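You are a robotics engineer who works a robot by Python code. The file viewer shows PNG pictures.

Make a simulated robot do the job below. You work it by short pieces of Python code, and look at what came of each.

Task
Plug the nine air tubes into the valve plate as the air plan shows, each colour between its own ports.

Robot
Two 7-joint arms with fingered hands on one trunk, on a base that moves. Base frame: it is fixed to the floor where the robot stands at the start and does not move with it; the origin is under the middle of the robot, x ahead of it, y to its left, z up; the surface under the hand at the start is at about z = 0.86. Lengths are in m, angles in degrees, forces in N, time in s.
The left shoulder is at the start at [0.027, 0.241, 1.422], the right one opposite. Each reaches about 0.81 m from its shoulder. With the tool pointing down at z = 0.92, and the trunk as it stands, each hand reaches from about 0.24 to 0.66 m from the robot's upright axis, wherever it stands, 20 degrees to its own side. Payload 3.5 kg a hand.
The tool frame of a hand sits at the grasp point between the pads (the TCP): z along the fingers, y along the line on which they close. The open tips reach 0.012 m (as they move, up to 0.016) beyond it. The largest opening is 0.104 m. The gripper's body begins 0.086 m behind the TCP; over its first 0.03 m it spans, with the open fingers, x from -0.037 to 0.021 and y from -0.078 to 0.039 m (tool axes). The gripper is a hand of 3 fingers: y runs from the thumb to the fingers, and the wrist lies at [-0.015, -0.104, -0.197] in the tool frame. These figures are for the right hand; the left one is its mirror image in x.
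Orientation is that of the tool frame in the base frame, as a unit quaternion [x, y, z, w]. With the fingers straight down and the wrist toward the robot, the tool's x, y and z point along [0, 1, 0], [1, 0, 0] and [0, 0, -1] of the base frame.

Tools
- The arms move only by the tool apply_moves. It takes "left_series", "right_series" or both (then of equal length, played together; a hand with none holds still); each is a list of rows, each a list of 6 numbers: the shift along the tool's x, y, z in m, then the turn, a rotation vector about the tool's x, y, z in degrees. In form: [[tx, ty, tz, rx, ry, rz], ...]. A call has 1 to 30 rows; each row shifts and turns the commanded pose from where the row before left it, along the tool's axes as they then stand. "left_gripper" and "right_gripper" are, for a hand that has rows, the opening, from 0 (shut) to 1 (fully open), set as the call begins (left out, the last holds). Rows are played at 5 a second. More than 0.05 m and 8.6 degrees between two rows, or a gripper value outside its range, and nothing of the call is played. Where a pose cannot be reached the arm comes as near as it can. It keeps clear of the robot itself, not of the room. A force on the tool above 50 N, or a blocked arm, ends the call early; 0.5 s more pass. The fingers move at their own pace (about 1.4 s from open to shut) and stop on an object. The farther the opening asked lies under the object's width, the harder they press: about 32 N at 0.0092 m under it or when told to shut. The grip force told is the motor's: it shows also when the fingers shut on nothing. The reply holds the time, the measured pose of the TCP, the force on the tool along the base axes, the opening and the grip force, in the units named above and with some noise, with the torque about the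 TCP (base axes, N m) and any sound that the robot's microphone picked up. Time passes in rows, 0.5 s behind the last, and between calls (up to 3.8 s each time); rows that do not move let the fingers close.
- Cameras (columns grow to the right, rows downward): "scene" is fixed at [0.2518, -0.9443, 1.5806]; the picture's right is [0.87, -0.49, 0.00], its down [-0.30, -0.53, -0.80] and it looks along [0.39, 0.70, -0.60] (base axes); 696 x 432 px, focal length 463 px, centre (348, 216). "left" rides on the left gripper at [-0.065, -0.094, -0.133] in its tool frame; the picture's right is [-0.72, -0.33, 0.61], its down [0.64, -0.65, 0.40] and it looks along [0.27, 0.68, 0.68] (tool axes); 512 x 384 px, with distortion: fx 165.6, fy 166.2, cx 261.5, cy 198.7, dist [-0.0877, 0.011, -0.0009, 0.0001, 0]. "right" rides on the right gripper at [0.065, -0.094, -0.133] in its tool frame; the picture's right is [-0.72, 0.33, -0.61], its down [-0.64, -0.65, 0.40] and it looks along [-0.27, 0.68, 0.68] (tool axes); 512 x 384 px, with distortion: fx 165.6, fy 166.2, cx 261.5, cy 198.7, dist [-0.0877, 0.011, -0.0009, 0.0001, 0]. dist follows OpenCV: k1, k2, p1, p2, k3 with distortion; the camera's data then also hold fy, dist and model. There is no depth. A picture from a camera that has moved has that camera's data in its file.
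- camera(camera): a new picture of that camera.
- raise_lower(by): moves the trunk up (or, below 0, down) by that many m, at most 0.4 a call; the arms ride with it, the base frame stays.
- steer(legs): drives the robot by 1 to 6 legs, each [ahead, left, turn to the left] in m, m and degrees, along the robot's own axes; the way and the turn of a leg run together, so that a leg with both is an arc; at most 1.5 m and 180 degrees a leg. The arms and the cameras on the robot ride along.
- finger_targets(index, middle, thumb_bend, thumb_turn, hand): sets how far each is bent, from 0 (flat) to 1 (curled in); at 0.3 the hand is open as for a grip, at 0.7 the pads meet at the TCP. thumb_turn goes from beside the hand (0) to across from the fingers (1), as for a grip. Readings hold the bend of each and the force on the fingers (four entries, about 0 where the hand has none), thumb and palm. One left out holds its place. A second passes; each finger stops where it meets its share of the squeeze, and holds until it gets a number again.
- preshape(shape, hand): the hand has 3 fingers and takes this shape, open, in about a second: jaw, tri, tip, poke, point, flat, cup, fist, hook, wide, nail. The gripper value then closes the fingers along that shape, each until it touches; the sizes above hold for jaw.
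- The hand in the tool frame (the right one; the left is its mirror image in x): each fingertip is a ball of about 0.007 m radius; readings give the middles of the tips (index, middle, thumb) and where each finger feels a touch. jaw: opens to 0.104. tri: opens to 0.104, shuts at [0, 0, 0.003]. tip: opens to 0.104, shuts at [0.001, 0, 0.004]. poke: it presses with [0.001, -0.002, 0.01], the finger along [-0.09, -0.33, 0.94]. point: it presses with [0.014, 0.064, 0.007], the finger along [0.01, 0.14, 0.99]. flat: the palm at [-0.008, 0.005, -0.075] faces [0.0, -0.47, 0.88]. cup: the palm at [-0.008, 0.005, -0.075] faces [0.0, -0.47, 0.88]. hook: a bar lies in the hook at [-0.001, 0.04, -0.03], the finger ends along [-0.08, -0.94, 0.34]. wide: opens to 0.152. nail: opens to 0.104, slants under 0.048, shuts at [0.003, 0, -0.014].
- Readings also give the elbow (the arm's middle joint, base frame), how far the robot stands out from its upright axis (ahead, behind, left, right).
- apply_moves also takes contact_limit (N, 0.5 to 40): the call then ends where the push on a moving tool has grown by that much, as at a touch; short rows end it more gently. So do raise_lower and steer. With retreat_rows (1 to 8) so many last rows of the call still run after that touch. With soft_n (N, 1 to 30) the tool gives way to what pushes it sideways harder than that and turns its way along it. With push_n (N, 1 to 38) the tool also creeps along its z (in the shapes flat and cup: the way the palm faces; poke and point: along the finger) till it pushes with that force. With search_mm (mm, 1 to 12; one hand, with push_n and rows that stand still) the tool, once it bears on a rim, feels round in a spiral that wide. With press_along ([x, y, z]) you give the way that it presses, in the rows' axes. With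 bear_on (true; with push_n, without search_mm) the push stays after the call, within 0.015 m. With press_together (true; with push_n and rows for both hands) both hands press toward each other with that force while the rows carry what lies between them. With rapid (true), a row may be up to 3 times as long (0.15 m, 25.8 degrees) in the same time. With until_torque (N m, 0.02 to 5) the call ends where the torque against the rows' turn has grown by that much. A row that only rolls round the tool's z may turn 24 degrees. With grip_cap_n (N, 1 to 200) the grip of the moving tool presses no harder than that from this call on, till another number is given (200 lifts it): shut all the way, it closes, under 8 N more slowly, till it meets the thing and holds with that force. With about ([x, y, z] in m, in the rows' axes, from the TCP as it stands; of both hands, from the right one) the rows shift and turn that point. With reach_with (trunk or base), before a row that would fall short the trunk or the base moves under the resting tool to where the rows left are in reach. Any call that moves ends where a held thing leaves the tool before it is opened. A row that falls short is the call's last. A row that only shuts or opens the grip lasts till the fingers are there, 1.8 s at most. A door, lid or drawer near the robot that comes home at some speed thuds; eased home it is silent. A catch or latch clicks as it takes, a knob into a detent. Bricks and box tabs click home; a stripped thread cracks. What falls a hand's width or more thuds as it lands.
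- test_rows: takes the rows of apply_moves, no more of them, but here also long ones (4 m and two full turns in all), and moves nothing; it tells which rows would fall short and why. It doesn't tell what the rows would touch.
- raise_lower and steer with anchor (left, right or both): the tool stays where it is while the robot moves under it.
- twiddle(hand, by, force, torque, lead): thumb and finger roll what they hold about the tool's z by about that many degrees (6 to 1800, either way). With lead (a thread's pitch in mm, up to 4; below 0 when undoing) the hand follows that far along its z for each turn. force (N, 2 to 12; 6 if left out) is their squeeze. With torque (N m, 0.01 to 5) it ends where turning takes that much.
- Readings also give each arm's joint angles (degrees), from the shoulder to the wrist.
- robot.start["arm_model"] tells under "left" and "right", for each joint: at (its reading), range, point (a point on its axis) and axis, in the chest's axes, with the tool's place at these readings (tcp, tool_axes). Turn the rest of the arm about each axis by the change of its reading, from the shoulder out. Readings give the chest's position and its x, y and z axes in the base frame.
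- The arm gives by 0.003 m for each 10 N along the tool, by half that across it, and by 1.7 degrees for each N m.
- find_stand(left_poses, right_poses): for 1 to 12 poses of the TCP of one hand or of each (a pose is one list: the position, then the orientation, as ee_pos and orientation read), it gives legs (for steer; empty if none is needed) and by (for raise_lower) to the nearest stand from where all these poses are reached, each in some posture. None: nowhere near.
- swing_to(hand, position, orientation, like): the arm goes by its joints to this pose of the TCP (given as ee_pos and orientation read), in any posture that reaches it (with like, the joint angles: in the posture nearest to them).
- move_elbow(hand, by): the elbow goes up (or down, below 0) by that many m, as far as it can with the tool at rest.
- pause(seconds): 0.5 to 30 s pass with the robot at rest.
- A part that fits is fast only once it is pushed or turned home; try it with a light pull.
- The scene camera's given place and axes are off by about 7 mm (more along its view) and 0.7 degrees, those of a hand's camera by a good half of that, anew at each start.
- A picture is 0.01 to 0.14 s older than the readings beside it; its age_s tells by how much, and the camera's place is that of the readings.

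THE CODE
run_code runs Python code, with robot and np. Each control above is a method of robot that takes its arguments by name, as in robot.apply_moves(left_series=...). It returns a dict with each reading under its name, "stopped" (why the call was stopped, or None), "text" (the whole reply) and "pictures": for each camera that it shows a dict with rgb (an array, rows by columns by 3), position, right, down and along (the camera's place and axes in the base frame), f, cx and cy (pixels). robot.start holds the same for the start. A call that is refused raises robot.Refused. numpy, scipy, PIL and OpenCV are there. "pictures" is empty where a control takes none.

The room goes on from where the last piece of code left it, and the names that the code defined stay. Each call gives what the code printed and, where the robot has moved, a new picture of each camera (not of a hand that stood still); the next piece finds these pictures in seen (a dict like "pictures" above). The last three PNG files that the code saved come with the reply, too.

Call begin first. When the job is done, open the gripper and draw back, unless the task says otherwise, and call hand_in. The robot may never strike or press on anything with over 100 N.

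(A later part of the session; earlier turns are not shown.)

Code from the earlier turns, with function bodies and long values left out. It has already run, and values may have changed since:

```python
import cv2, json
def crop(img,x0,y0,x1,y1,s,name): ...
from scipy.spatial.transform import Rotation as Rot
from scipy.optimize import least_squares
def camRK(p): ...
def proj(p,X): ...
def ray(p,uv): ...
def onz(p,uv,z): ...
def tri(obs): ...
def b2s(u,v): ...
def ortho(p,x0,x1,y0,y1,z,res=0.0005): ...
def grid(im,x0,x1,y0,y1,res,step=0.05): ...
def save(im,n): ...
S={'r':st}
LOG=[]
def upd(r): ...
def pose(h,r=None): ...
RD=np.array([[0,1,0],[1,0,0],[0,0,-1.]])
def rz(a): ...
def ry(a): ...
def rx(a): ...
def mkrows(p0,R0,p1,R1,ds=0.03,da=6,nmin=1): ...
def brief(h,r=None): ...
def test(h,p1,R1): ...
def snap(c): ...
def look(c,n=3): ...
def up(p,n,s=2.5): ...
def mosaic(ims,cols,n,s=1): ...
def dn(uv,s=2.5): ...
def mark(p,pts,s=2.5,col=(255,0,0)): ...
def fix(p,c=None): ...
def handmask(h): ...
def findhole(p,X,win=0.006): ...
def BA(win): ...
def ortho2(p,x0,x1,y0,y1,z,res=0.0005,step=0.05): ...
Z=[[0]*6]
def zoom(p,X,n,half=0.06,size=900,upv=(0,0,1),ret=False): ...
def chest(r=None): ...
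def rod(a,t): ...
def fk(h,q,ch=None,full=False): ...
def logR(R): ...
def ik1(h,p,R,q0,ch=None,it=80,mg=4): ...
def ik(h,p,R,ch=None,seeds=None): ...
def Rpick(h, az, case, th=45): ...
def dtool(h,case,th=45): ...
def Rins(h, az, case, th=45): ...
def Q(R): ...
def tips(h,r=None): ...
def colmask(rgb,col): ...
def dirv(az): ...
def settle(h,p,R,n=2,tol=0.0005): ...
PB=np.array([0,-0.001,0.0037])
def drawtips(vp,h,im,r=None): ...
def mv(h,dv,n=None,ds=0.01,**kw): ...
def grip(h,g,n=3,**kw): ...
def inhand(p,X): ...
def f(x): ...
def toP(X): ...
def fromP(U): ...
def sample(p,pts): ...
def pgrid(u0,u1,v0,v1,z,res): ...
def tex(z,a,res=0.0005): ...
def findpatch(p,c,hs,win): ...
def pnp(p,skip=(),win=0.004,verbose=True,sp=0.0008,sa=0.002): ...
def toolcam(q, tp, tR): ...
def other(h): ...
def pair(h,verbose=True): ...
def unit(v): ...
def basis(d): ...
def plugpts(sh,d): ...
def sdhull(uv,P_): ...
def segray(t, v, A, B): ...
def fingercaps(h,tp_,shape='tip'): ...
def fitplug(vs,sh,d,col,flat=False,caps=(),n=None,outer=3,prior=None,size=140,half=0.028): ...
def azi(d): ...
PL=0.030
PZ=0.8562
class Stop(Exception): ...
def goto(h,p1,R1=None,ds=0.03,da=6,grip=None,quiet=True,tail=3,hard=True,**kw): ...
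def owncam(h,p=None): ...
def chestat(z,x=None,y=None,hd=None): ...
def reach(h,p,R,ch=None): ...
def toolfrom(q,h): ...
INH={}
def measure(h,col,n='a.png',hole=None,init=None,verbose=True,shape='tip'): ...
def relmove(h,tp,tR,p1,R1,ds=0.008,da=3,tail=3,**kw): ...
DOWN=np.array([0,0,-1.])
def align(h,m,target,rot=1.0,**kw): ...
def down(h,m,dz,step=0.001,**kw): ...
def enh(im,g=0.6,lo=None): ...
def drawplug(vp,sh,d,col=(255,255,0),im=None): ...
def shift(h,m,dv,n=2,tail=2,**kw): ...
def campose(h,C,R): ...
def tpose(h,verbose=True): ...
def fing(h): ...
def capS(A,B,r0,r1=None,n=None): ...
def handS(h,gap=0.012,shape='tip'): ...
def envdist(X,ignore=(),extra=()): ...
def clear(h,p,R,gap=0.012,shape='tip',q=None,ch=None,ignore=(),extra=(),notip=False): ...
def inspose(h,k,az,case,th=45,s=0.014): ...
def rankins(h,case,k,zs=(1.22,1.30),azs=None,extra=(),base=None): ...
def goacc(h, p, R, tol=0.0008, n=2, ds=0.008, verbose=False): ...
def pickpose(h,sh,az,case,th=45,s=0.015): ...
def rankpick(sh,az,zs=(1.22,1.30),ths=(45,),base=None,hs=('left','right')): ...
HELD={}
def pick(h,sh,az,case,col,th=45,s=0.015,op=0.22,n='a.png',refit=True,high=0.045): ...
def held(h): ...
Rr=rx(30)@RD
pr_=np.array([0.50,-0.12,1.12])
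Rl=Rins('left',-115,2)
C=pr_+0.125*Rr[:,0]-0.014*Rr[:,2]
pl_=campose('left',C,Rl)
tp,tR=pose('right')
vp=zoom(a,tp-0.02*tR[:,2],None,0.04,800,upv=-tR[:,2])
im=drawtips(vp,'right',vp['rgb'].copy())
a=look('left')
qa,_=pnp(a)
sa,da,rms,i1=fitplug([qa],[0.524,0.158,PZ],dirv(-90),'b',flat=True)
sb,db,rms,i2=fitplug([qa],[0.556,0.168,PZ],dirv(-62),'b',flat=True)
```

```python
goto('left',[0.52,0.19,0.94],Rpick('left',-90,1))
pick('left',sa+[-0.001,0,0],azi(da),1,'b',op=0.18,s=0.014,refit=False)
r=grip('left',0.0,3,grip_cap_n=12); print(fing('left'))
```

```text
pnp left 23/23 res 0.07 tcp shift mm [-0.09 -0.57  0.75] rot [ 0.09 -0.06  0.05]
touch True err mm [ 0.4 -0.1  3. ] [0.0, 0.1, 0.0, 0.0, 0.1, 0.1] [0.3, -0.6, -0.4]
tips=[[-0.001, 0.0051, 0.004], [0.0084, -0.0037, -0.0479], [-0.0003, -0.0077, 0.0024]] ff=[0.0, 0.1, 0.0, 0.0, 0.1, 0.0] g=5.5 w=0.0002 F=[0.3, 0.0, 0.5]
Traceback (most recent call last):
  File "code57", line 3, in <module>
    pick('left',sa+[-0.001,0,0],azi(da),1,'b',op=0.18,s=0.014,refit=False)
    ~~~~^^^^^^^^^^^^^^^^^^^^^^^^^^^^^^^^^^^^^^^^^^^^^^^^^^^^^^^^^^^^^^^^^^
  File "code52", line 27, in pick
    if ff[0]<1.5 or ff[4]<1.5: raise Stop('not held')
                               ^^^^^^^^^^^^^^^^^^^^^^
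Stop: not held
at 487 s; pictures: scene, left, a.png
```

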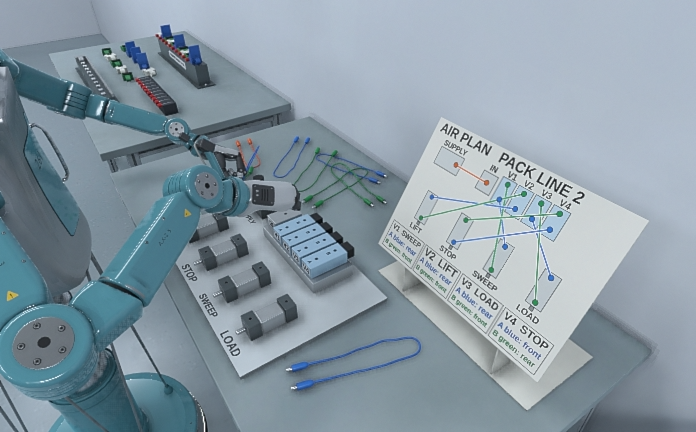

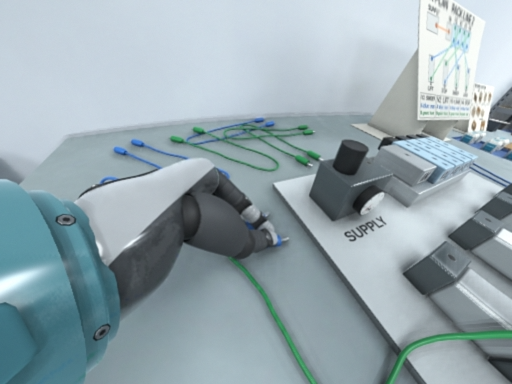

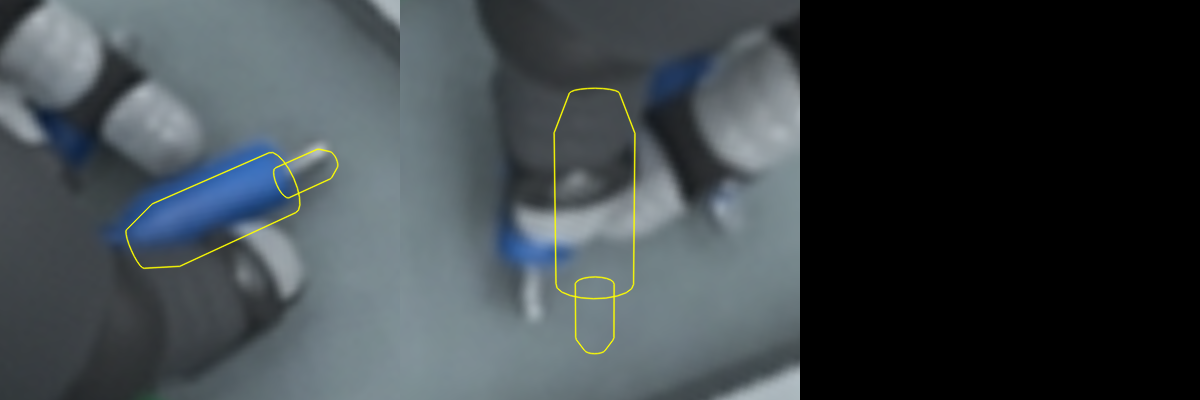

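```python
def touchdown(h,m,fmin=3.5,maxd=0.012):
    d=0
    while d<maxd:
        ff=S['r'][h+'_finger forces']; t=ff[0]+ff[1]+ff[4]
        if t>=fmin: return True
        st_=0.001 if t>0.5 else 0.0015
        upd(robot.apply_moves(**{h+'_series':[list(map(float,np.r_[m['tR'].T@np.array([0,0,-st_]),0,0,0]))]})); d+=st_
    return False
def pick(h,sh,az,case,col,th=45,s=0.014,op=0.22,n='a.png',refit=True,high=0.045,bias=(0,0,0),cap=10):
    sh=np.array(sh,float)
    p,R=pickpose(h,sh,az,case,th,s)
    goto(h,p+[0,0,high],R,grip=op,grip_cap_n=200)
    m=tpose(h); ims=[]
    if refit:
        s2,d2,rms,ims=fitplug([m['qa']],sh,dirv(az),col,flat=True); print('refit',s2,round(azi(d2),1),'rms %.2f'%rms)
        if rms>0.25 or np.linalg.norm(s2-sh)>0.012: mosaic(ims,1,n); raise Stop('bad fit')
        sh,az=s2,azi(d2)
    p,R=pickpose(h,sh+bias,az,case,th,s)
    relmove(h,m['tp'],m['tR'],p+[0,0,0.014],R)
    m=tpose(h,False); relmove(h,m['tp'],m['tR'],p+[0,0,0.003],R,tail=2,ds=0.004)
    ok=touchdown(h,m,maxd=0.014)
    m=tpose(h,False); print('touch',ok,'err mm',np.round((m['tp']-p)*1e3,1),S['r'][h+'_finger forces'],S['r'].get(h+'_touch'))
    ims.append(drawplug(zoom(m['qa'],p,None,0.035,400),sh,dirv(az)))
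    if m['tp'][2]-p[2]>0.0025 or not ok: mosaic(ims,3,n); raise Stop('stopped high')
    grip(h,0.0,7,grip_cap_n=5); print('closed',S['r'][h+'_finger forces'],S['r'][h+'_force'])
    mv(h,[0,0,0.018],ds=0.004)
    grip(h,0.0,3,grip_cap_n=cap)
    print(fing(h))
    d=dtool(h,case,th); nrm=np.array([-d[2],0,d[0]])*np.sign(d[0])
    INH[h]=(PB+s*d+0.0015*nrm,d); HELD[h]=dict(case=case,th=th,col=col)
    ims.append(drawplug(zoom(owncam(h),PB,None,0.03,400,upv=-d),*INH[h])); mosaic(ims,3,n)
    if not held(h): raise Stop('not held')
mv('left',[0,0,0.025]); grip('left',0.18,grip_cap_n=200)
pick('left',sa,azi(da),1,'b',op=0.18,s=0.014,bias=(-0.0005,0,0))
```

```text
pnp left 22/23 res 0.10 tcp shift mm [-0.22 -0.27  0.37] rot [ 0.12 -0.04  0.03]
refit [0.522  0.1585 0.8562] -95.6 rms 0.52
Traceback (most recent call last):
  File "code58", line 35, in <module>
    pick('left',sa,azi(da),1,'b',op=0.18,s=0.014,bias=(-0.0005,0,0))
    ~~~~^^^^^^^^^^^^^^^^^^^^^^^^^^^^^^^^^^^^^^^^^^^^^^^^^^^^^^^^^^^^
  File "code58", line 17, in pick
    if rms>0.25 or np.linalg.norm(s2-sh)>0.012: mosaic(ims,1,n); raise Stop('bad fit')
                                                                 ^^^^^^^^^^^^^^^^^^^^^
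Stop: bad fit
at 490 s; pictures: scene, left, a.png
```

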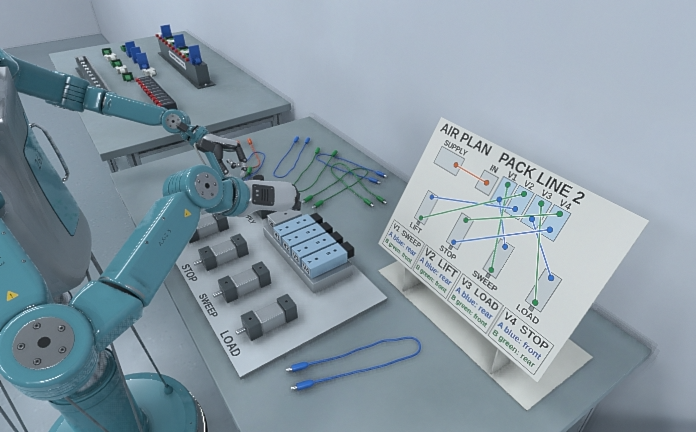

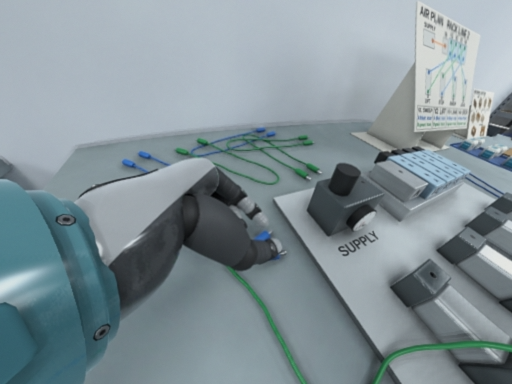

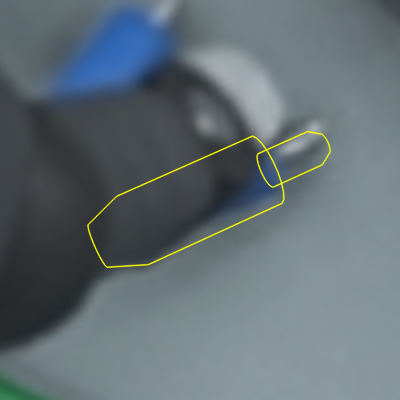

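```python
import inspect
def pick(h,sh,az,case,col,th=45,s=0.014,op=0.22,n='a.png',refit=True,high=0.04,bias=(0,0,0),cap=10,lookoff=None,maxrms=0.25):
    sh=np.array(sh,float)
    p,R=pickpose(h,sh,az,case,th,s)
    if lookoff is None: lookoff=(-0.035*dirv(az)+0.04*R[:,1]) if case==1 else (0.04*dirv(az)+0.02*R[:,1])
    if not refit: lookoff=np.zeros(3)
    goto(h,p+[0,0,high]+lookoff,R,grip=op,grip_cap_n=200)
    m=tpose(h); ims=[]
    if refit:
        s2,d2,rms,ims=fitplug([m['qa']],sh,dirv(az),col,flat=True); print('refit',s2,round(azi(d2),1),'rms %.2f'%rms)
        if rms>maxrms or np.linalg.norm(s2-sh)>0.012: mosaic(ims,1,n); raise Stop('bad fit')
        sh,az=s2,azi(d2)
    p,R=pickpose(h,sh+bias,az,case,th,s)
    relmove(h,m['tp'],m['tR'],p+[0,0,0.028],R,ds=0.012)
    m=tpose(h,False); relmove(h,m['tp'],m['tR'],p+[0,0,0.012],R)
    m=tpose(h,False); relmove(h,m['tp'],m['tR'],p+[0,0,0.003],R,tail=2,ds=0.004)
    ok=touchdown(h,m,maxd=0.014)
    m=tpose(h,False); print('touch',ok,'err mm',np.round((m['tp']-p)*1e3,1),S['r'][h+'_finger forces'],S['r'].get(h+'_touch'))
    ims.append(drawplug(zoom(m['qa'],p,None,0.035,400),sh,dirv(az)))
    if m['tp'][2]-p[2]>0.0025 or not ok: mosaic(ims,3,n); raise Stop('stopped high')
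    grip(h,0.0,7,grip_cap_n=5); print('closed',S['r'][h+'_finger forces'],S['r'][h+'_force'])
    mv(h,[0,0,0.018],ds=0.004)
    grip(h,0.0,3,grip_cap_n=cap)
    print(fing(h))
    d=dtool(h,case,th); nrm=np.array([-d[2],0,d[0]])*np.sign(d[0])
    INH[h]=(PB+s*d+0.0015*nrm,d); HELD[h]=dict(case=case,th=th,col=col)
    ims.append(drawplug(zoom(owncam(h),PB,None,0.03,400,upv=-d),*INH[h])); mosaic(ims,3,n)
    if not held(h): raise Stop('not held')
pick('left',sa,azi(da),1,'b',op=0.18,s=0.014,bias=(-0.0005,0,0))
```

```text
pnp left 20/20 res 0.10 tcp shift mm [1.1  0.7  1.54] rot [ 0.09 -0.1   0.17]
refit [0.5243 0.1579 0.8562] -96.6 rms 0.14
touch True err mm [ 0.9 -1.2  8.7] [11.0, 0.1, 0.0, 0.0, 0.0, 0.0] [[0.0034, 0.0191, 0.0051], None, None]
Traceback (most recent call last):
  File "code59", line 30, in <module>
    pick('left',sa,azi(da),1,'b',op=0.18,s=0.014,bias=(-0.0005,0,0))
    ~~~~^^^^^^^^^^^^^^^^^^^^^^^^^^^^^^^^^^^^^^^^^^^^^^^^^^^^^^^^^^^^
  File "code59", line 21, in pick
    if m['tp'][2]-p[2]>0.0025 or not ok: mosaic(ims,3,n); raise Stop('stopped high')
                                                          ^^^^^^^^^^^^^^^^^^^^^^^^^^
Stop: stopped high
at 495 s; pictures: scene, left, a.png
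```

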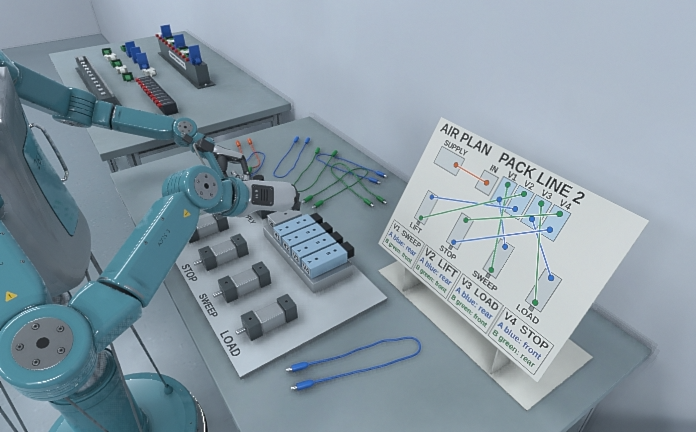

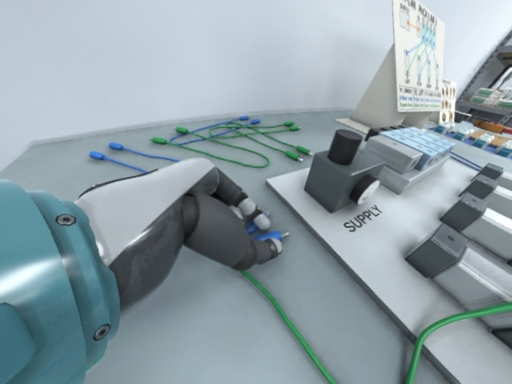

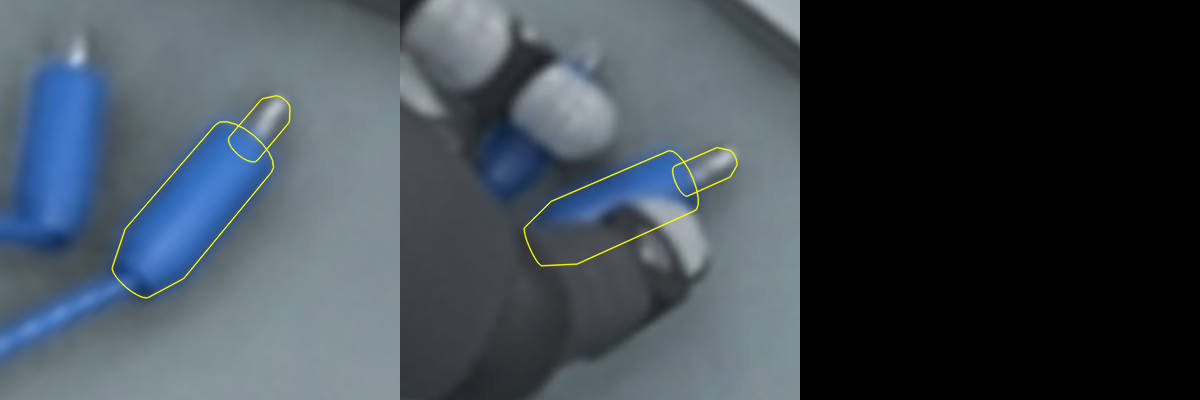

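```python
def finish_pick(h,sh,az,case,col,th=45,s=0.014,cap=10,n='a.png'):
    p,R=pickpose(h,sh,az,case,th,s); m=tpose(h,False)
    ok=touchdown(h,m,maxd=0.014)
    m=tpose(h,False); print('touch',ok,'err mm',np.round((m['tp']-p)*1e3,1),S['r'][h+'_finger forces'],S['r'].get(h+'_touch'))
    ims=[drawplug(zoom(m['qa'],p,None,0.035,400),sh,dirv(az))]
    if m['tp'][2]-p[2]>0.0025 or not ok: mosaic(ims,3,n); raise Stop('stopped high')
    grip(h,0.0,8,grip_cap_n=5); print('closed',S['r'][h+'_finger forces'],S['r'][h+'_force'])
    mv(h,[0,0,0.018],ds=0.004); grip(h,0.0,3,grip_cap_n=cap); print(fing(h))
    d=dtool(h,case,th); nrm=np.array([-d[2],0,d[0]])*np.sign(d[0])
    INH[h]=(PB+s*d+0.0015*nrm,d); HELD[h]=dict(case=case,th=th,col=col)
    ims.append(drawplug(zoom(owncam(h),PB,None,0.03,400,upv=-d),*INH[h])); mosaic(ims,3,n)
    if not held(h): raise Stop('not held')
sa=np.array([0.5243,0.1579,PZ]); aza=-96.6
mv('left',[0,0,0.012])
p,R=pickpose('left',sa,aza,1,45,-0.002)
goacc('left',p+[0,0,0.016],R); goacc('left',p+[0,0,0.002],R,n=1); print(fing('left'))
grip('left',0.30,4); print(fing('left'))
p,R=pickpose('left',sa,aza,1,45,0.014)
m=tpose('left',False); relmove('left',m['tp'],m['tR'],p+[0,0,0.002],R,ds=0.003); print(fing('left'))
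m=tpose('left',False); print(m['tp']-p)
s2,d2,rms,ims=fitplug([m['qa']],sa,dirv(aza),'b',flat=True,caps=[(m['tp']+m['tR']@A,m['tp']+m['tR']@B,r) for A,B,r in fingercaps('left',S['r']['left_fingertips'])],n='a.png'); print(s2,azi(d2),rms)
```

```text
tips=[[-0.0011, 0.0161, 0.0038], [0.0077, -0.0043, -0.0473], [-0.0014, -0.0166, 0.0028]] ff=[2.0, 0.0, 0.0, 0.1, 1.9, 0.0] g=0.0 w=0.0193 F=[-0.4, 0.0, 3.9]
tips=[[-0.0001, 0.0209, 0.004], [0.0087, -0.0044, -0.0491], [0.0003, -0.0222, 0.0033]] ff=[3.2, 0.1, 0.0, 0.0, 1.2, 0.1] g=0.1 w=0.0248 F=[-1.4, 0.4, 3.4]
tips=[[-0.0008, 0.0223, 0.0051], [0.0087, -0.0039, -0.0477], [-0.0004, -0.0228, 0.0037]] ff=[0.9, 0.0, 0.0, 0.1, 4.0, 0.1] g=0.1 w=0.0274 F=[0.6, 0.1, 5.5]
[0.0007 0.0009 0.0027]
[0.5264 0.1575 0.8562] -98.15161001871303 0.11522819184095426
at 505 s; pictures: scene, left, a.png
```

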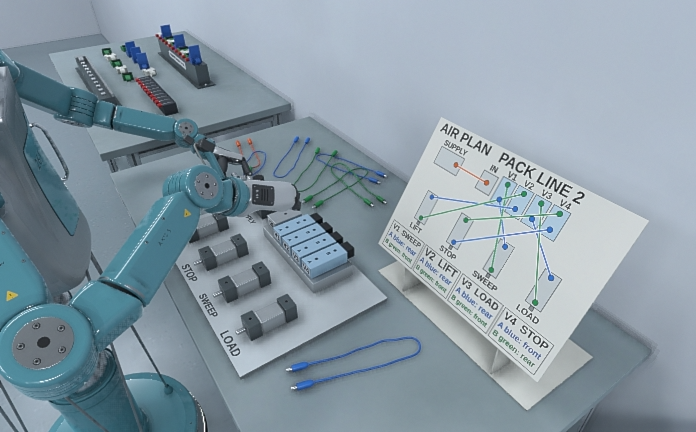

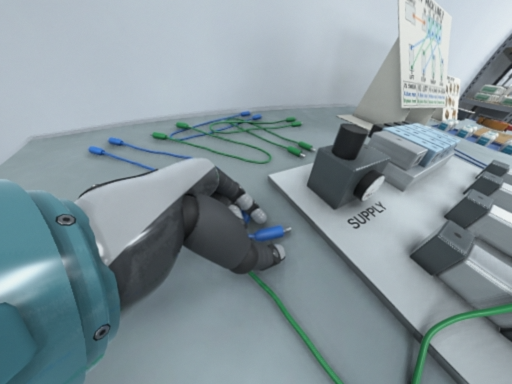

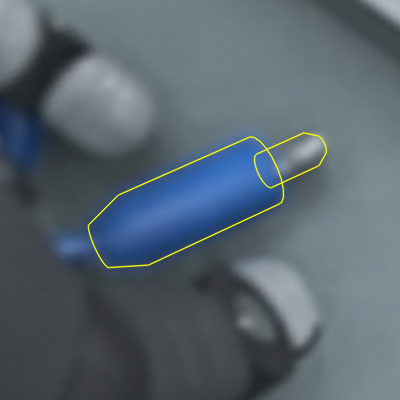

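```python
def finish_pick(h,sh,az,case,col,th=45,s=0.014,cap=10,n='a.png',ims=None):
    p,R=pickpose(h,sh,az,case,th,s); m=tpose(h,False)
    ok=touchdown(h,m,maxd=0.014)
    m=tpose(h,False); print('touch',ok,'err mm',np.round((m['tp']-p)*1e3,1),'ee',np.round((pose(h)[0]-p)*1e3,1),S['r'][h+'_finger forces'],S['r'].get(h+'_touch'))
    ims=(ims or [])+[drawplug(zoom(m['qa'],p,None,0.035,400),sh,dirv(az))]
    if m['tp'][2]-p[2]>0.004 or not ok: mosaic(ims,3,n); raise Stop('stopped high')
    grip(h,0.0,8,grip_cap_n=5); print('closed',S['r'][h+'_finger forces'],S['r'][h+'_force'])
    mv(h,[0,0,0.020],ds=0.004); grip(h,0.0,3,grip_cap_n=cap); print(fing(h))
    d=dtool(h,case,th); nrm=np.array([-d[2],0,d[0]])*np.sign(d[0])
    INH[h]=(PB+s*d+0.0015*nrm,d); HELD[h]=dict(case=case,th=th,col=col)
    vp=zoom(owncam(h),PB,None,0.03,400,upv=-d); im=drawplug(vp,*INH[h])
    for X in np.array(S['r'][h+'_fingertips'])[[0,2]]:
        uv=proj(vp,X)[0]; cv2.circle(im,(int(uv[0]),int(uv[1])),int(0.007*vp['f']/np.linalg.norm(X-vp['position'])),(255,0,0),1,cv2.LINE_AA)
    ims.append(im); mosaic(ims,3,n)
    if not held(h): raise Stop('not held')
def pick(h,sh,az,case,col,th=45,s=0.014,op=0.22,n='a.png',refit=True,high=0.04,bias=(0,0,0),cap=10,lookoff=None,maxrms=0.25):
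    sh=np.array(sh,float)
    p,R=pickpose(h,sh,az,case,th,s)
    if lookoff is None: lookoff=(-0.035*dirv(az)+0.04*R[:,1]) if case==1 else (0.04*dirv(az)+0.02*R[:,1])
    if not refit: lookoff=np.zeros(3)
    goto(h,p+[0,0,high]+lookoff,R,grip=op,grip_cap_n=200)
    m=tpose(h); ims=[]
    if refit:
        s2,d2,rms,ims=fitplug([m['qa']],sh,dirv(az),col,flat=True); print('refit',s2,round(azi(d2),1),'rms %.2f'%rms)
        if rms>maxrms or np.linalg.norm(s2-sh)>0.012: mosaic(ims,1,n); raise Stop('bad fit')
        sh,az=s2,azi(d2)
    p,R=pickpose(h,sh+bias,az,case,th,s)
    relmove(h,m['tp'],m['tR'],p+[0,0,0.028],R,ds=0.012)
    m=tpose(h,False); relmove(h,m['tp'],m['tR'],p+[0,0,0.014],R)
    m=tpose(h,False); relmove(h,m['tp'],m['tR'],p+[0,0,0.007],R,tail=2,ds=0.004)
    finish_pick(h,sh,az,case,col,th,s,cap,n,ims)
finish_pick('left',s2,azi(d2),1,'b')
```

```text
touch True err mm [-1.8  1.5  2.6] ee [-2.4  0.5  2.5] [0.9, 0.0, 0.0, 0.1, 4.0, 0.1] [[0.0057, 0.0239, 0.0126], None, [0.0047, -0.0248, 0.0116]]
closed [6.0, 0.0, 0.0, 0.0, 7.5, 0.0] [0.7, -0.2, 2.1]
tips=[[-0.0016, 0.0097, 0.0049], [0.0083, -0.0041, -0.055], [-0.0003, -0.0124, 0.0025]] ff=[5.3, 0.1, 0.0, 0.1, 5.1, 0.0] g=4.4 w=0.0032 F=[-0.1, -0.5, -1.0]
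at 509 s; pictures: scene, left, a.png
```

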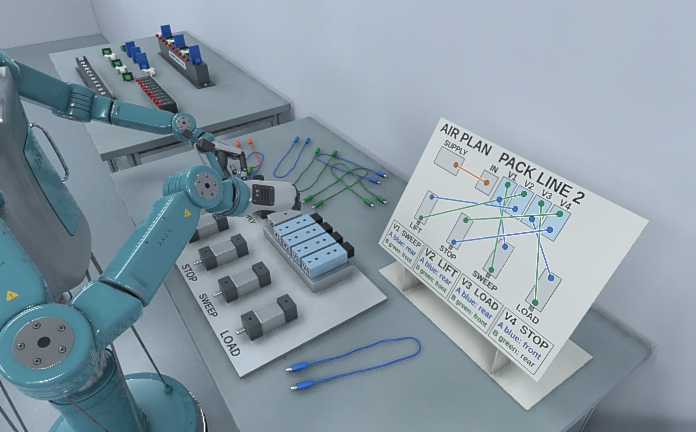

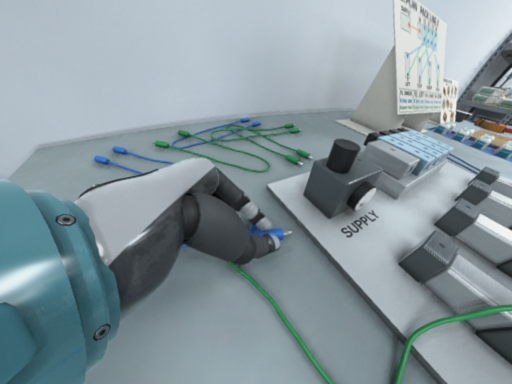

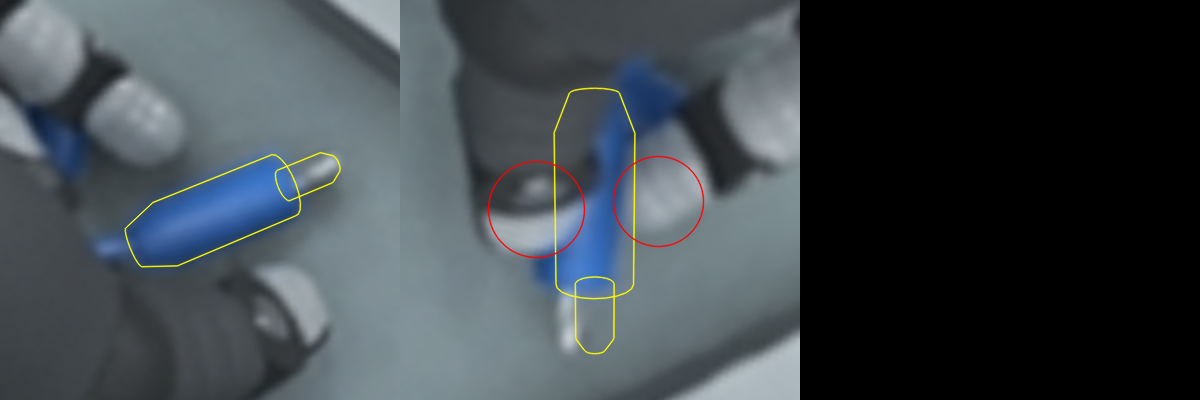

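```python
def offs(h,n=6):
    T=[];C=[]
    for i in range(n):
        r=upd(robot.apply_moves(**{h+'_series':Z})); t=r.get(h+'_touch')
        if t and t[0] and t[2]: T.append([t[0],t[2]]); C.append(np.array(r[h+'_fingertips'])[[0,2]])
    if not T: print('no touch'); return None
    T=np.mean(T,0); C=np.mean(C,0); d=dtool(h,HELD[h]['case'],HELD[h]['th']); nrm=np.array([-d[2],0,d[0]])*np.sign(d[0])
    o=(T-C)@nrm*1e3
    print('contact offset mm (index,thumb)',np.round(o,1),'plug offset ~%.1f'%(o.mean()*2),'gap %.1f'%((C[0,1]-C[1,1])*1e3),'Tn',np.round(T@nrm*1e3,1),'Cn',np.round(C@nrm*1e3,1),'Ty',np.round(T[:,1]*1e3,1),S['r'][h+'_finger forces'])
    return o.mean()*2
offs('left')
def edgepose(h,case,th,u,v,az,roll,dz=0):
    # plug axis at plate coords (u,v), resting on the plate; roll about the plug axis
    R=Rot.from_rotvec(np.radians(roll)*dirv(az)).as_matrix()@Rpick(h,az,case,th)
    d=dtool(h,case,th); nrm=np.array([-d[2],0,d[0]])*np.sign(d[0])
    return fromP([u,v,0.866+dz])-R@PB,R
for u in(0.06,0.17):
    p,R=edgepose('left',1,45,u,0.076,4.5,-20); print(R[:,1],reach('left',p,R),clear('left',p,R,notip=True),clear('left',p,R))
for u in(0.0,0.05,-0.05):
    R=Rot.from_rotvec(np.radians(-22)*dirv(-85.5)).as_matrix()@Rpick('left',-85.5,1); p=fromP([-0.139,u,0.866])-R@PB; print('front',R[:,1],reach('left',p,R),clear('left',p,R,notip=True))
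R=Rot.from_rotvec(np.radians(-22)*dirv(-85.5)).as_matrix()@Rpick('left',-85.5,1); print(R[:,1])
for sg in(1,-1):
    R=Rot.from_rotvec(np.radians(22*sg)*dirv(-85.5)).as_matrix()@Rpick('left',-85.5,1); p=fromP([0.195,0.06,0.866])-R@PB; print('rear',R[:,1],reach('left',p,R),clear('left',p,R,notip=True),clear('left',p,R))
```

```text
contact offset mm (index,thumb) [2.1 2.9] plug offset ~5.0 gap 22.1 Tn [4.4 4.5] Cn [2.3 1.6] Ty [ 4.9 -7. ] [5.4, 0.1, 0.1, 0.0, 5.1, 0.1]
[-0.0737  0.9368 -0.342 ] 12 (13.9, 'f', 'plate') (2.2, 'tip', 'plate')
[-0.0737  0.9368 -0.342 ] 11 (-12.0, 'f', 'knob') (-12.0, 'f', 'knob')
front [ 0.9243  0.0727 -0.3746] 24 (0.8, 'f', 'cyl')
front [ 0.9243  0.0727 -0.3746] 22 (3.4, 'f', 'plate')
front [ 0.9243  0.0727 -0.3746] 28 (-10.1, 'f', 'rod')
[ 0.9243  0.0727 -0.3746]
rear [0.9243 0.0727 0.3746] 47 (1.4, 'f', 'plate') (-6.2, 'tip', 'plate')
rear [ 0.9243  0.0727 -0.3746] None (13.4, 'f', 'table') (2.0, 'tip', 'plate')
at 511 s; pictures: scene
```

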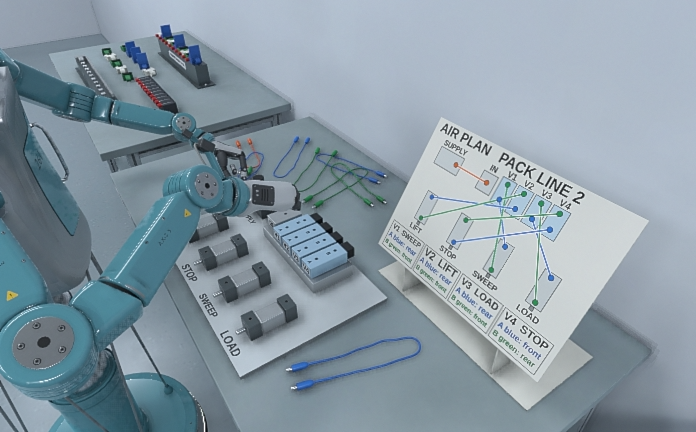

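```python
def rollR(h,az,case,th,roll): return Rot.from_rotvec(np.radians(roll)*dirv(az)).as_matrix()@Rpick(h,az,case,th)
R=rollR('left',-85.5,1,45,-25); d=dtool('left',1); nrm=np.array([.7071,0,.7071])
pax=PB+0.004*nrm
p=fromP([0.0095,0.003,0.9063])-R@pax
print(reach('left',p,R),clear('left',p,R,notip=True),clear('left',p,R),clear('left',p-[0,0,0.004],R))
goto('left',pose('left')[0]+[0,-0.01,0.045],ds=0.008); print(fing('left'))
goto('left',p+[0,0,0.025],R,ds=0.01,da=3); print(fing('left'))
Rv=Rpick('right',20,2); pv=campose('right',p+[0.02,-0.14,0.10],Rv); print(pv,reach('right',pv,Rv),clear('right',pv,Rv))
offs('left')
```

```text
45 (18.3, 'f', 'cyl') (3.8, 'tip', 'cyl') (2.9, 'tip', 'cyl')
tips=[[-0.0016, 0.0097, 0.0049], [0.0092, -0.0027, -0.0564], [-0.0003, -0.0124, 0.0025]] ff=[5.4, 0.1, 0.0, 0.0, 5.1, 0.0] g=4.2 w=0.0032 F=[0.4, 0.2, -0.2]
tips=[[-0.0016, 0.0097, 0.0049], [0.0092, -0.0027, -0.0564], [-0.0003, -0.0124, 0.0025]] ff=[5.1, 0.0, 0.0, 0.0, 5.0, 0.0] g=4.3 w=0.0031 F=[0.1, -0.1, 0.1]
[0.5566 0.0316 0.9681] 44 (11.3, 'tip', 'knob')
contact offset mm (index,thumb) [1.7 2.9] plug offset ~4.5 gap 22.0 Tn [4.  4.3] Cn [2.3 1.4] Ty [ 5.  -6.5] [5.3, 0.1, 0.0, 0.0, 5.0, 0.0]
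at 519 s; pictures: scene, left
```

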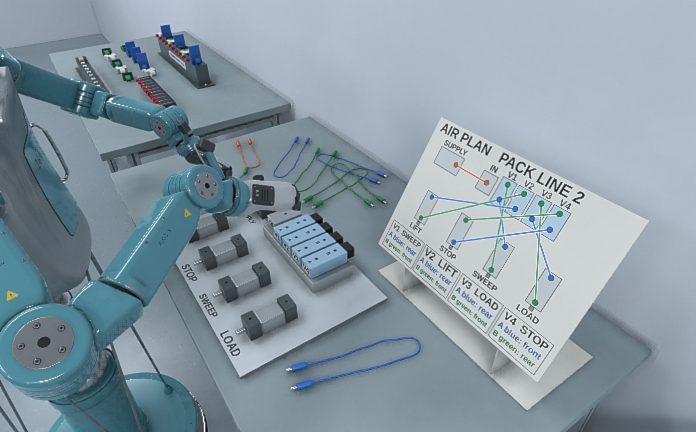

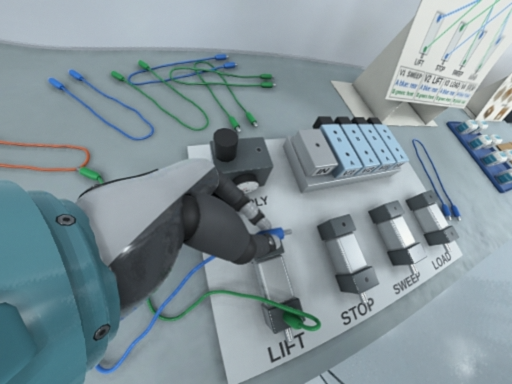

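```python
Rv=Rpick('right',10,2); pv=campose('right',p+[-0.005,-0.16,0.115],Rv); print(pv,clear('right',pv,Rv))
goto('right',pv+[0,-0.05,0.05],Rv); goto('right',pv,Rv)
m=measure('left','b'); print('axis n',INH['left'][0]@nrm, (INH['left'][0]-0.014*INH['left'][1])@nrm, 'plate coords of pinch',toP(m['sh']-0.014*m['d']))
```

```text
[ 0.5534 -0.0069  0.9831] (50.0, 'tip', 'knob')
pnp left 23/23 res 0.06 tcp shift mm [0.8  0.57 0.83] rot [ 0.08 -0.13 -0.04]
pnp right 8/8 res 0.11 tcp shift mm [-0.82  0.88  0.62] rot [ 0.09 -0.06  0.01]
plug sh [0.4381 0.0246 0.9345] d [ 0.1598 -0.793  -0.5879] tilt 54.0 rms 0.273 inhand [-0.0055 -0.0014  0.0151] [-0.2219  0.3354  0.9156] 
axis n 0.006844295397202818 -2.221548609501029e-05 plate coords of pinch [0.0069 0.0041 0.9427]
at 526 s; pictures: scene, right, a.png
```

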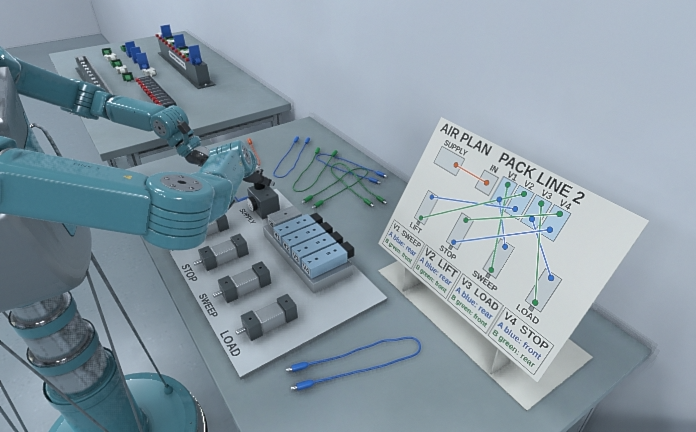

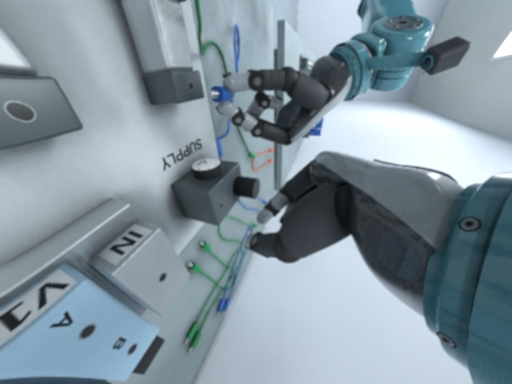

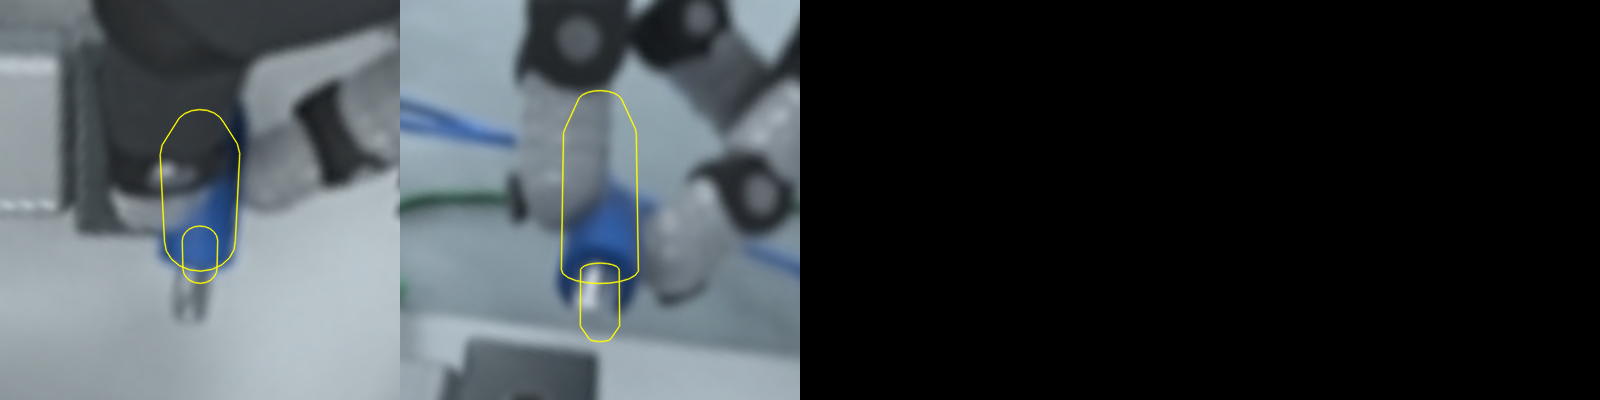

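```python
def view2(m,sh,d,half=0.03,size=500,n='a.png',upv=(0,0,1),inhand=True,c=None):
    if inhand: sh,d=m['tp']+m['tR']@sh,m['tR']@d
    ims=[]
    for q in(m['qa'],m['qb']):
        vp=zoom(q,sh-0.01*d if c is None else c,None,half,size,upv=upv); ims.append(drawplug(vp,sh,d))
    mosaic(ims,2,n)
d=dtool('left',1); s0=PB+0.014*d+0.004*nrm
caps=[(m['tp']+m['tR']@A,m['tp']+m['tR']@B,r) for A,B,r in fingercaps('left',S['r']['left_fingertips'])]
dw=m['tR']@d
sh,dd,rms,_=fitplug([m['qa'],m['qb']],m['tp']+m['tR']@s0,dw,'b',caps=caps,prior=lambda s,d_:(d_-dw)*60,outer=2)
INH['left']=(m['tR'].T@(sh-m['tp']),m['tR'].T@dd); print(INH['left'],rms,(INH['left'][0]-0.014*INH['left'][1])@nrm,toP(sh-0.014*dd),dd)
view2(m,*INH['left'])
```

```text
(array([-0.0088, -0.0032,  0.0128]), array([-0.748 ,  0.1742,  0.6404])) 0.357124079056991 0.003920102360912701 [0.0057 0.0058 0.9389] [ 0.2644 -0.9644 -0.0064]
at 526 s; pictures: a.png
```

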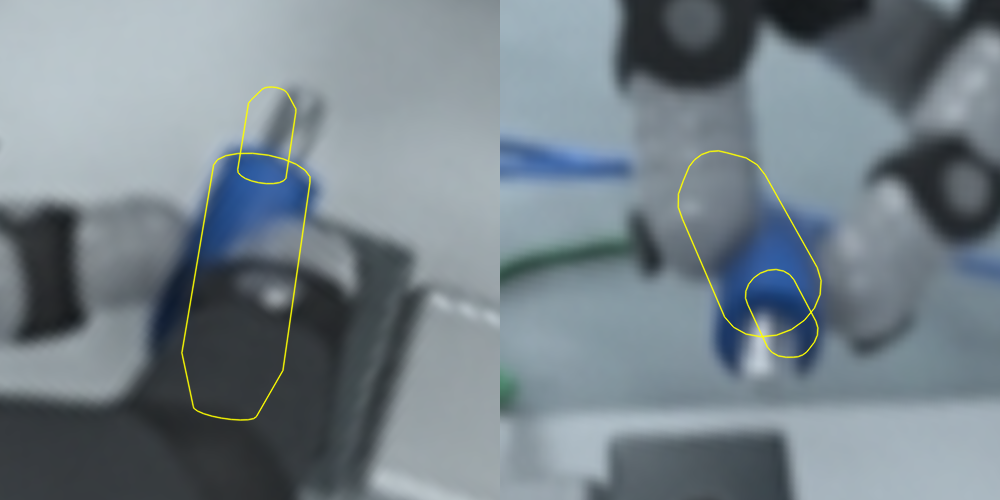

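```python
def fitplug(vs,sh,d,col,flat=False,caps=(),n=None,outer=3,prior=None,size=112,half=0.028,roi=5):
    sh=np.array(sh,float); d=unit(d)
    jj,ii=np.meshgrid(np.arange(size),np.arange(size)); PP=np.stack([jj.ravel(),ii.ravel()],1).astype(float); mm=size/(2*half)/1000
    def upfor(q,cen,d):
        v=unit(cen-q['position'])
        return (0,0,1) if flat and abs(v[2])<0.97 else (-d if abs(v@d)<0.97 else basis(d)[0])
    for it in range(outer):
        data=[]
        for q in vs:
            cen=sh-0.014*d
            vp=zoom(q,cen,None,half,size,upv=upfor(q,cen,d))
            M=colmask(vp['rgb'],col).ravel()
            sd=sdhull(proj(vp,plugpts(sh,d)),PP)/mm
            t,v=ray(vp,PP)
            W=(np.abs(sd)<(roi if it==0 else 3)).astype(float)
            dd,_=segray(t,v,sh-(PL+0.001)*d,sh-0.05*d); W[(dd<0.0045)&(sd>-1)]=0
            ins=(sd<-1.5)&(M>0.3)
            top=np.percentile(M[ins],50) if ins.sum()>20 else 1
            M=np.clip(M/top,0,1)
            occ=np.zeros(len(PP),bool)
            _,dp=segray(t,v,sh,sh-PL*d)
            for A,B,r in caps:
                dd,dep=segray(t,v,A,B); occ|=(dd<r+0.0012)&(dep<dp+0.004)
            if (t-sh)@d>0:
                dd,_=segray(t,v,sh,sh+0.009*d); occ|=dd<0.0045
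            W[vp['rgb'].reshape(-1,3).sum(1)==0]=0
            D=np.linalg.norm(cen-vp['position']); sig=0.45*D/q['f']*1000+0.1
            k=W>0; data.append((vp,PP[k],M[k],occ[k],sig))
        a,b=basis(d)
        def par(x):
            if flat: return sh+np.r_[x[:2],0]*1e-3,rz(x[2])@d
            d2=unit(d+np.radians(x[3])*a+np.radians(x[4])*b); return sh-0.014*d+x[:3]*1e-3+0.014*d2,d2
        def f(x):
            s2,d2=par(x); pts=plugpts(s2,d2); r=[]
            for vp,P_,M,oc,sig in data:
                sd=sdhull(proj(vp,pts),P_)/mm
                e=1/(1+np.exp(np.clip(sd/sig,-30,30)))-M
                r.append(np.where(oc,np.minimum(e,0)+0.04*np.maximum(e,0),e))
            r.append(x*0.01)
            if prior is not None: r.append(prior(s2,d2))
            return np.concatenate(r)
        s=least_squares(f,np.zeros(3 if flat else 5),jac=lambda x:np.stack([(f(x+0.05*e)-f(x-0.05*e))/0.1 for e in np.eye(len(x))],1),loss='soft_l1',f_scale=0.3,max_nfev=20)
        sh,d=par(s.x)
    rms=float(np.sqrt(np.mean(s.fun**2)))
    ims=[drawplug(zoom(q,sh-0.012*d,None,0.032,400,upv=upfor(q,sh,d)),sh,d) for q in vs]
    if n: mosaic(ims,min(len(ims),4),n)
    return sh,d,rms,ims
def fingercaps(h,tp_,shape='tip'):
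    I,M,T=np.array(tp_); 
    caps=[(I,I+[0,0.009,-0.020],0.007),(T,T+[0,-0.014,-0.019],0.008),(T+[0,-0.014,-0.019],T+[0,-0.032,-0.048],0.0105)]
    if shape!='tip' and shape!='nail': caps.append((M,M+[0,0.009,-0.020],0.007))
    return caps
caps=[(m['tp']+m['tR']@A,m['tp']+m['tR']@B,r) for A,B,r in fingercaps('left',S['r']['left_fingertips'])]
def dprior(dw,w=4): return lambda s,d_:np.repeat((d_-dw)*w/3,9)*3
sh,dd,rms,_=fitplug([m['qa'],m['qb']],m['tp']+m['tR']@s0,dw,'b',caps=caps,prior=dprior(dw))
INH['left']=(m['tR'].T@(sh-m['tp']),m['tR'].T@dd); print(INH['left'],rms,(INH['left'][0]-0.014*INH['left'][1])@nrm,toP(sh-0.014*dd),dd)
view2(m,*INH['left'])
```

```text
(array([-0.0075, -0.0015,  0.0175]), array([-0.7256, -0.0286,  0.6875])) 0.18689632989101437 0.007500267929972334 [0.0083 0.0037 0.9338] [ 0.0616 -0.9975  0.0339]
at 526 s; pictures: a.png
```

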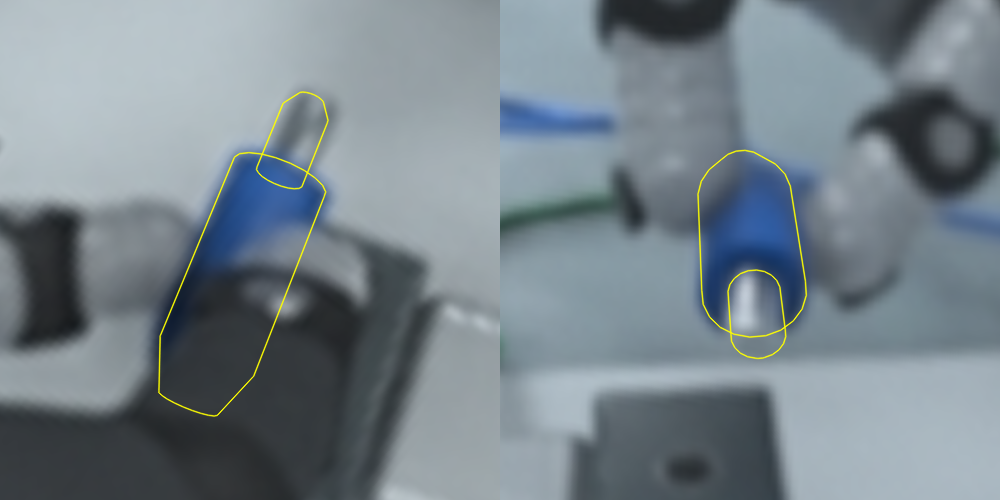

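```python
pin=sh-0.014*dd
dv=fromP([0.0105,0.003,0.9093])-pin
shift('left',m,dv,n=4)
m=tpose('left',False); nw=m['tR']@nrm; print(nw,toP(m['tp']+m['tR']@(INH['left'][0]-0.014*INH['left'][1])))
for i in range(7):
    r=shift('left',m,0.0015*unit(nw+DOWN),n=1,tail=1)
    o=offs('left',3)
    if o is None or o<1.2 or r['left_force'][2]>10: break
m=measure('left','b',n=None); view2(m,*INH['left'])
```

```text
shift None [0.442, 0.0381, 0.9128] tips=[[-0.002, 0.0101, 0.0043], [0.0092, -0.0027, -0.0564], [-0.0009, -0.0119, 0.0038]] ff=[5.3, 0.0, 0.1, 0.0, 5.0, 0.1] g=4.8 w=0.0015 F=[1.1, -0.3, -0.5] []
[-0.4187 -0.0299 -0.9076] [0.0098 0.0026 0.908 ]
shift None [0.4425, 0.0379, 0.9115] tips=[[-0.002, 0.0101, 0.0043], [0.0092, -0.0027, -0.0564], [-0.0009, -0.0119, 0.0038]] ff=[5.2, 0.0, 0.0, 0.0, 5.3, 0.0] g=4.0 w=0.0015 F=[-0.5, 0.6, 0.3] []
contact offset mm (index,thumb) [1.3 1.5] plug offset ~2.8 gap 22.0 Tn [2.9 3.6] Cn [1.6 2.1] Ty [ 5.2 -6. ] [5.4, 0.0, 0.1, 0.0, 5.3, 0.0]
shift None [0.4418, 0.0378, 0.9106] tips=[[-0.0008, 0.0094, 0.0039], [0.0088, -0.0013, -0.0568], [-0.0012, -0.0134, 0.0031]] ff=[7.7, 0.0, 0.1, 0.0, 8.4, 0.0] g=9.5 w=0.0026 F=[-0.3, 0.3, 3.0] []
contact offset mm (index,thumb) [1.3 1.3] plug offset ~2.6 gap 21.2 Tn [2.9 3. ] Cn [1.6 1.7] Ty [ 4.2 -7.1] [11.1, 0.1, 0.1, 0.0, 11.7, 0.0]
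shift None [0.4417, 0.0377, 0.9102] tips=[[-0.0023, 0.0083, 0.0037], [0.0089, -0.0019, -0.0581], [-0.0025, -0.0126, 0.004]] ff=[11.3, 0.0, 0.0, 0.1, 12.6, 0.0] g=9.6 w=0.0023 F=[-0.6, 0.3, 5.0] []
contact offset mm (index,thumb) [1.8 0.8] plug offset ~2.6 gap 21.0 Tn [2.8 2.3] Cn [1.  1.5] Ty [ 4. -8.] [10.5, 0.0, 0.0, 0.0, 12.7, 0.0]
shift None [0.4414, 0.0375, 0.9101] tips=[[-0.0032, 0.0084, 0.0036], [0.0101, -0.0026, -0.0587], [-0.0011, -0.013, 0.0044]] ff=[11.0, 0.0, 0.0, 0.1, 12.6, 0.1] g=10.0 w=0.0023 F=[0.1, 1.6, 5.9] []
contact offset mm (index,thumb) [1.6 0.5] plug offset ~2.1 gap 21.4 Tn [1.9 2.8] Cn [0.3 2.3] Ty [ 4.2 -7.9] [10.8, 0.0, 0.1, 0.0, 12.8, 0.0]
shift None [0.4414, 0.0375, 0.9098] tips=[[-0.0032, 0.0084, 0.0036], [0.0101, -0.0026, -0.0587], [-0.0016, -0.0128, 0.0043]] ff=[11.3, 0.0, 0.0, 0.0, 13.4, 0.1] g=10.2 w=0.0024 F=[0.8, 1.6, 8.2] []
contact offset mm (index,thumb) [2.  1.3] plug offset ~3.3 gap 21.2 Tn [2.3 3.2] Cn [0.3 1.9] Ty [ 4.  -8.2] [11.3, 0.0, 0.1, 0.1, 13.5, 0.0]
shift None [0.4422, 0.0377, 0.9093] tips=[[-0.0009, 0.0083, 0.0039], [0.0101, -0.0026, -0.0587], [-0.0013, -0.0134, 0.0039]] ff=[12.1, 0.0, 0.0, 0.0, 14.4, 0.0] g=9.9 w=0.0034 F=[1.8, -0.1, 10.5] []
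contact offset mm (index,thumb) [1.3 0.9] plug offset ~2.2 gap 21.7 Tn [3.4 2.7] Cn [2.1 1.8] Ty [ 4.1 -8. ] [12.1, 0.0, 0.0, 0.0, 14.4, 0.0]
pnp left 32/32 res 0.08 tcp shift mm [ 0.37 -0.9  -0.48] rot [ 0.1  -0.06 -0.03]
pnp right 8/8 res 0.10 tcp shift mm [-0.89  0.98  0.53] rot [ 0.11 -0.14  0.05]
plug sh [0.4389 0.0197 0.9064] d [ 0.0579 -0.9983 -0.0112] tilt 89.4 rms 0.203 inhand [-0.0078 -0.0027  0.0174] [-0.6913 -0.0102  0.7225]
at 536 s; pictures: scene, left, a.png
```

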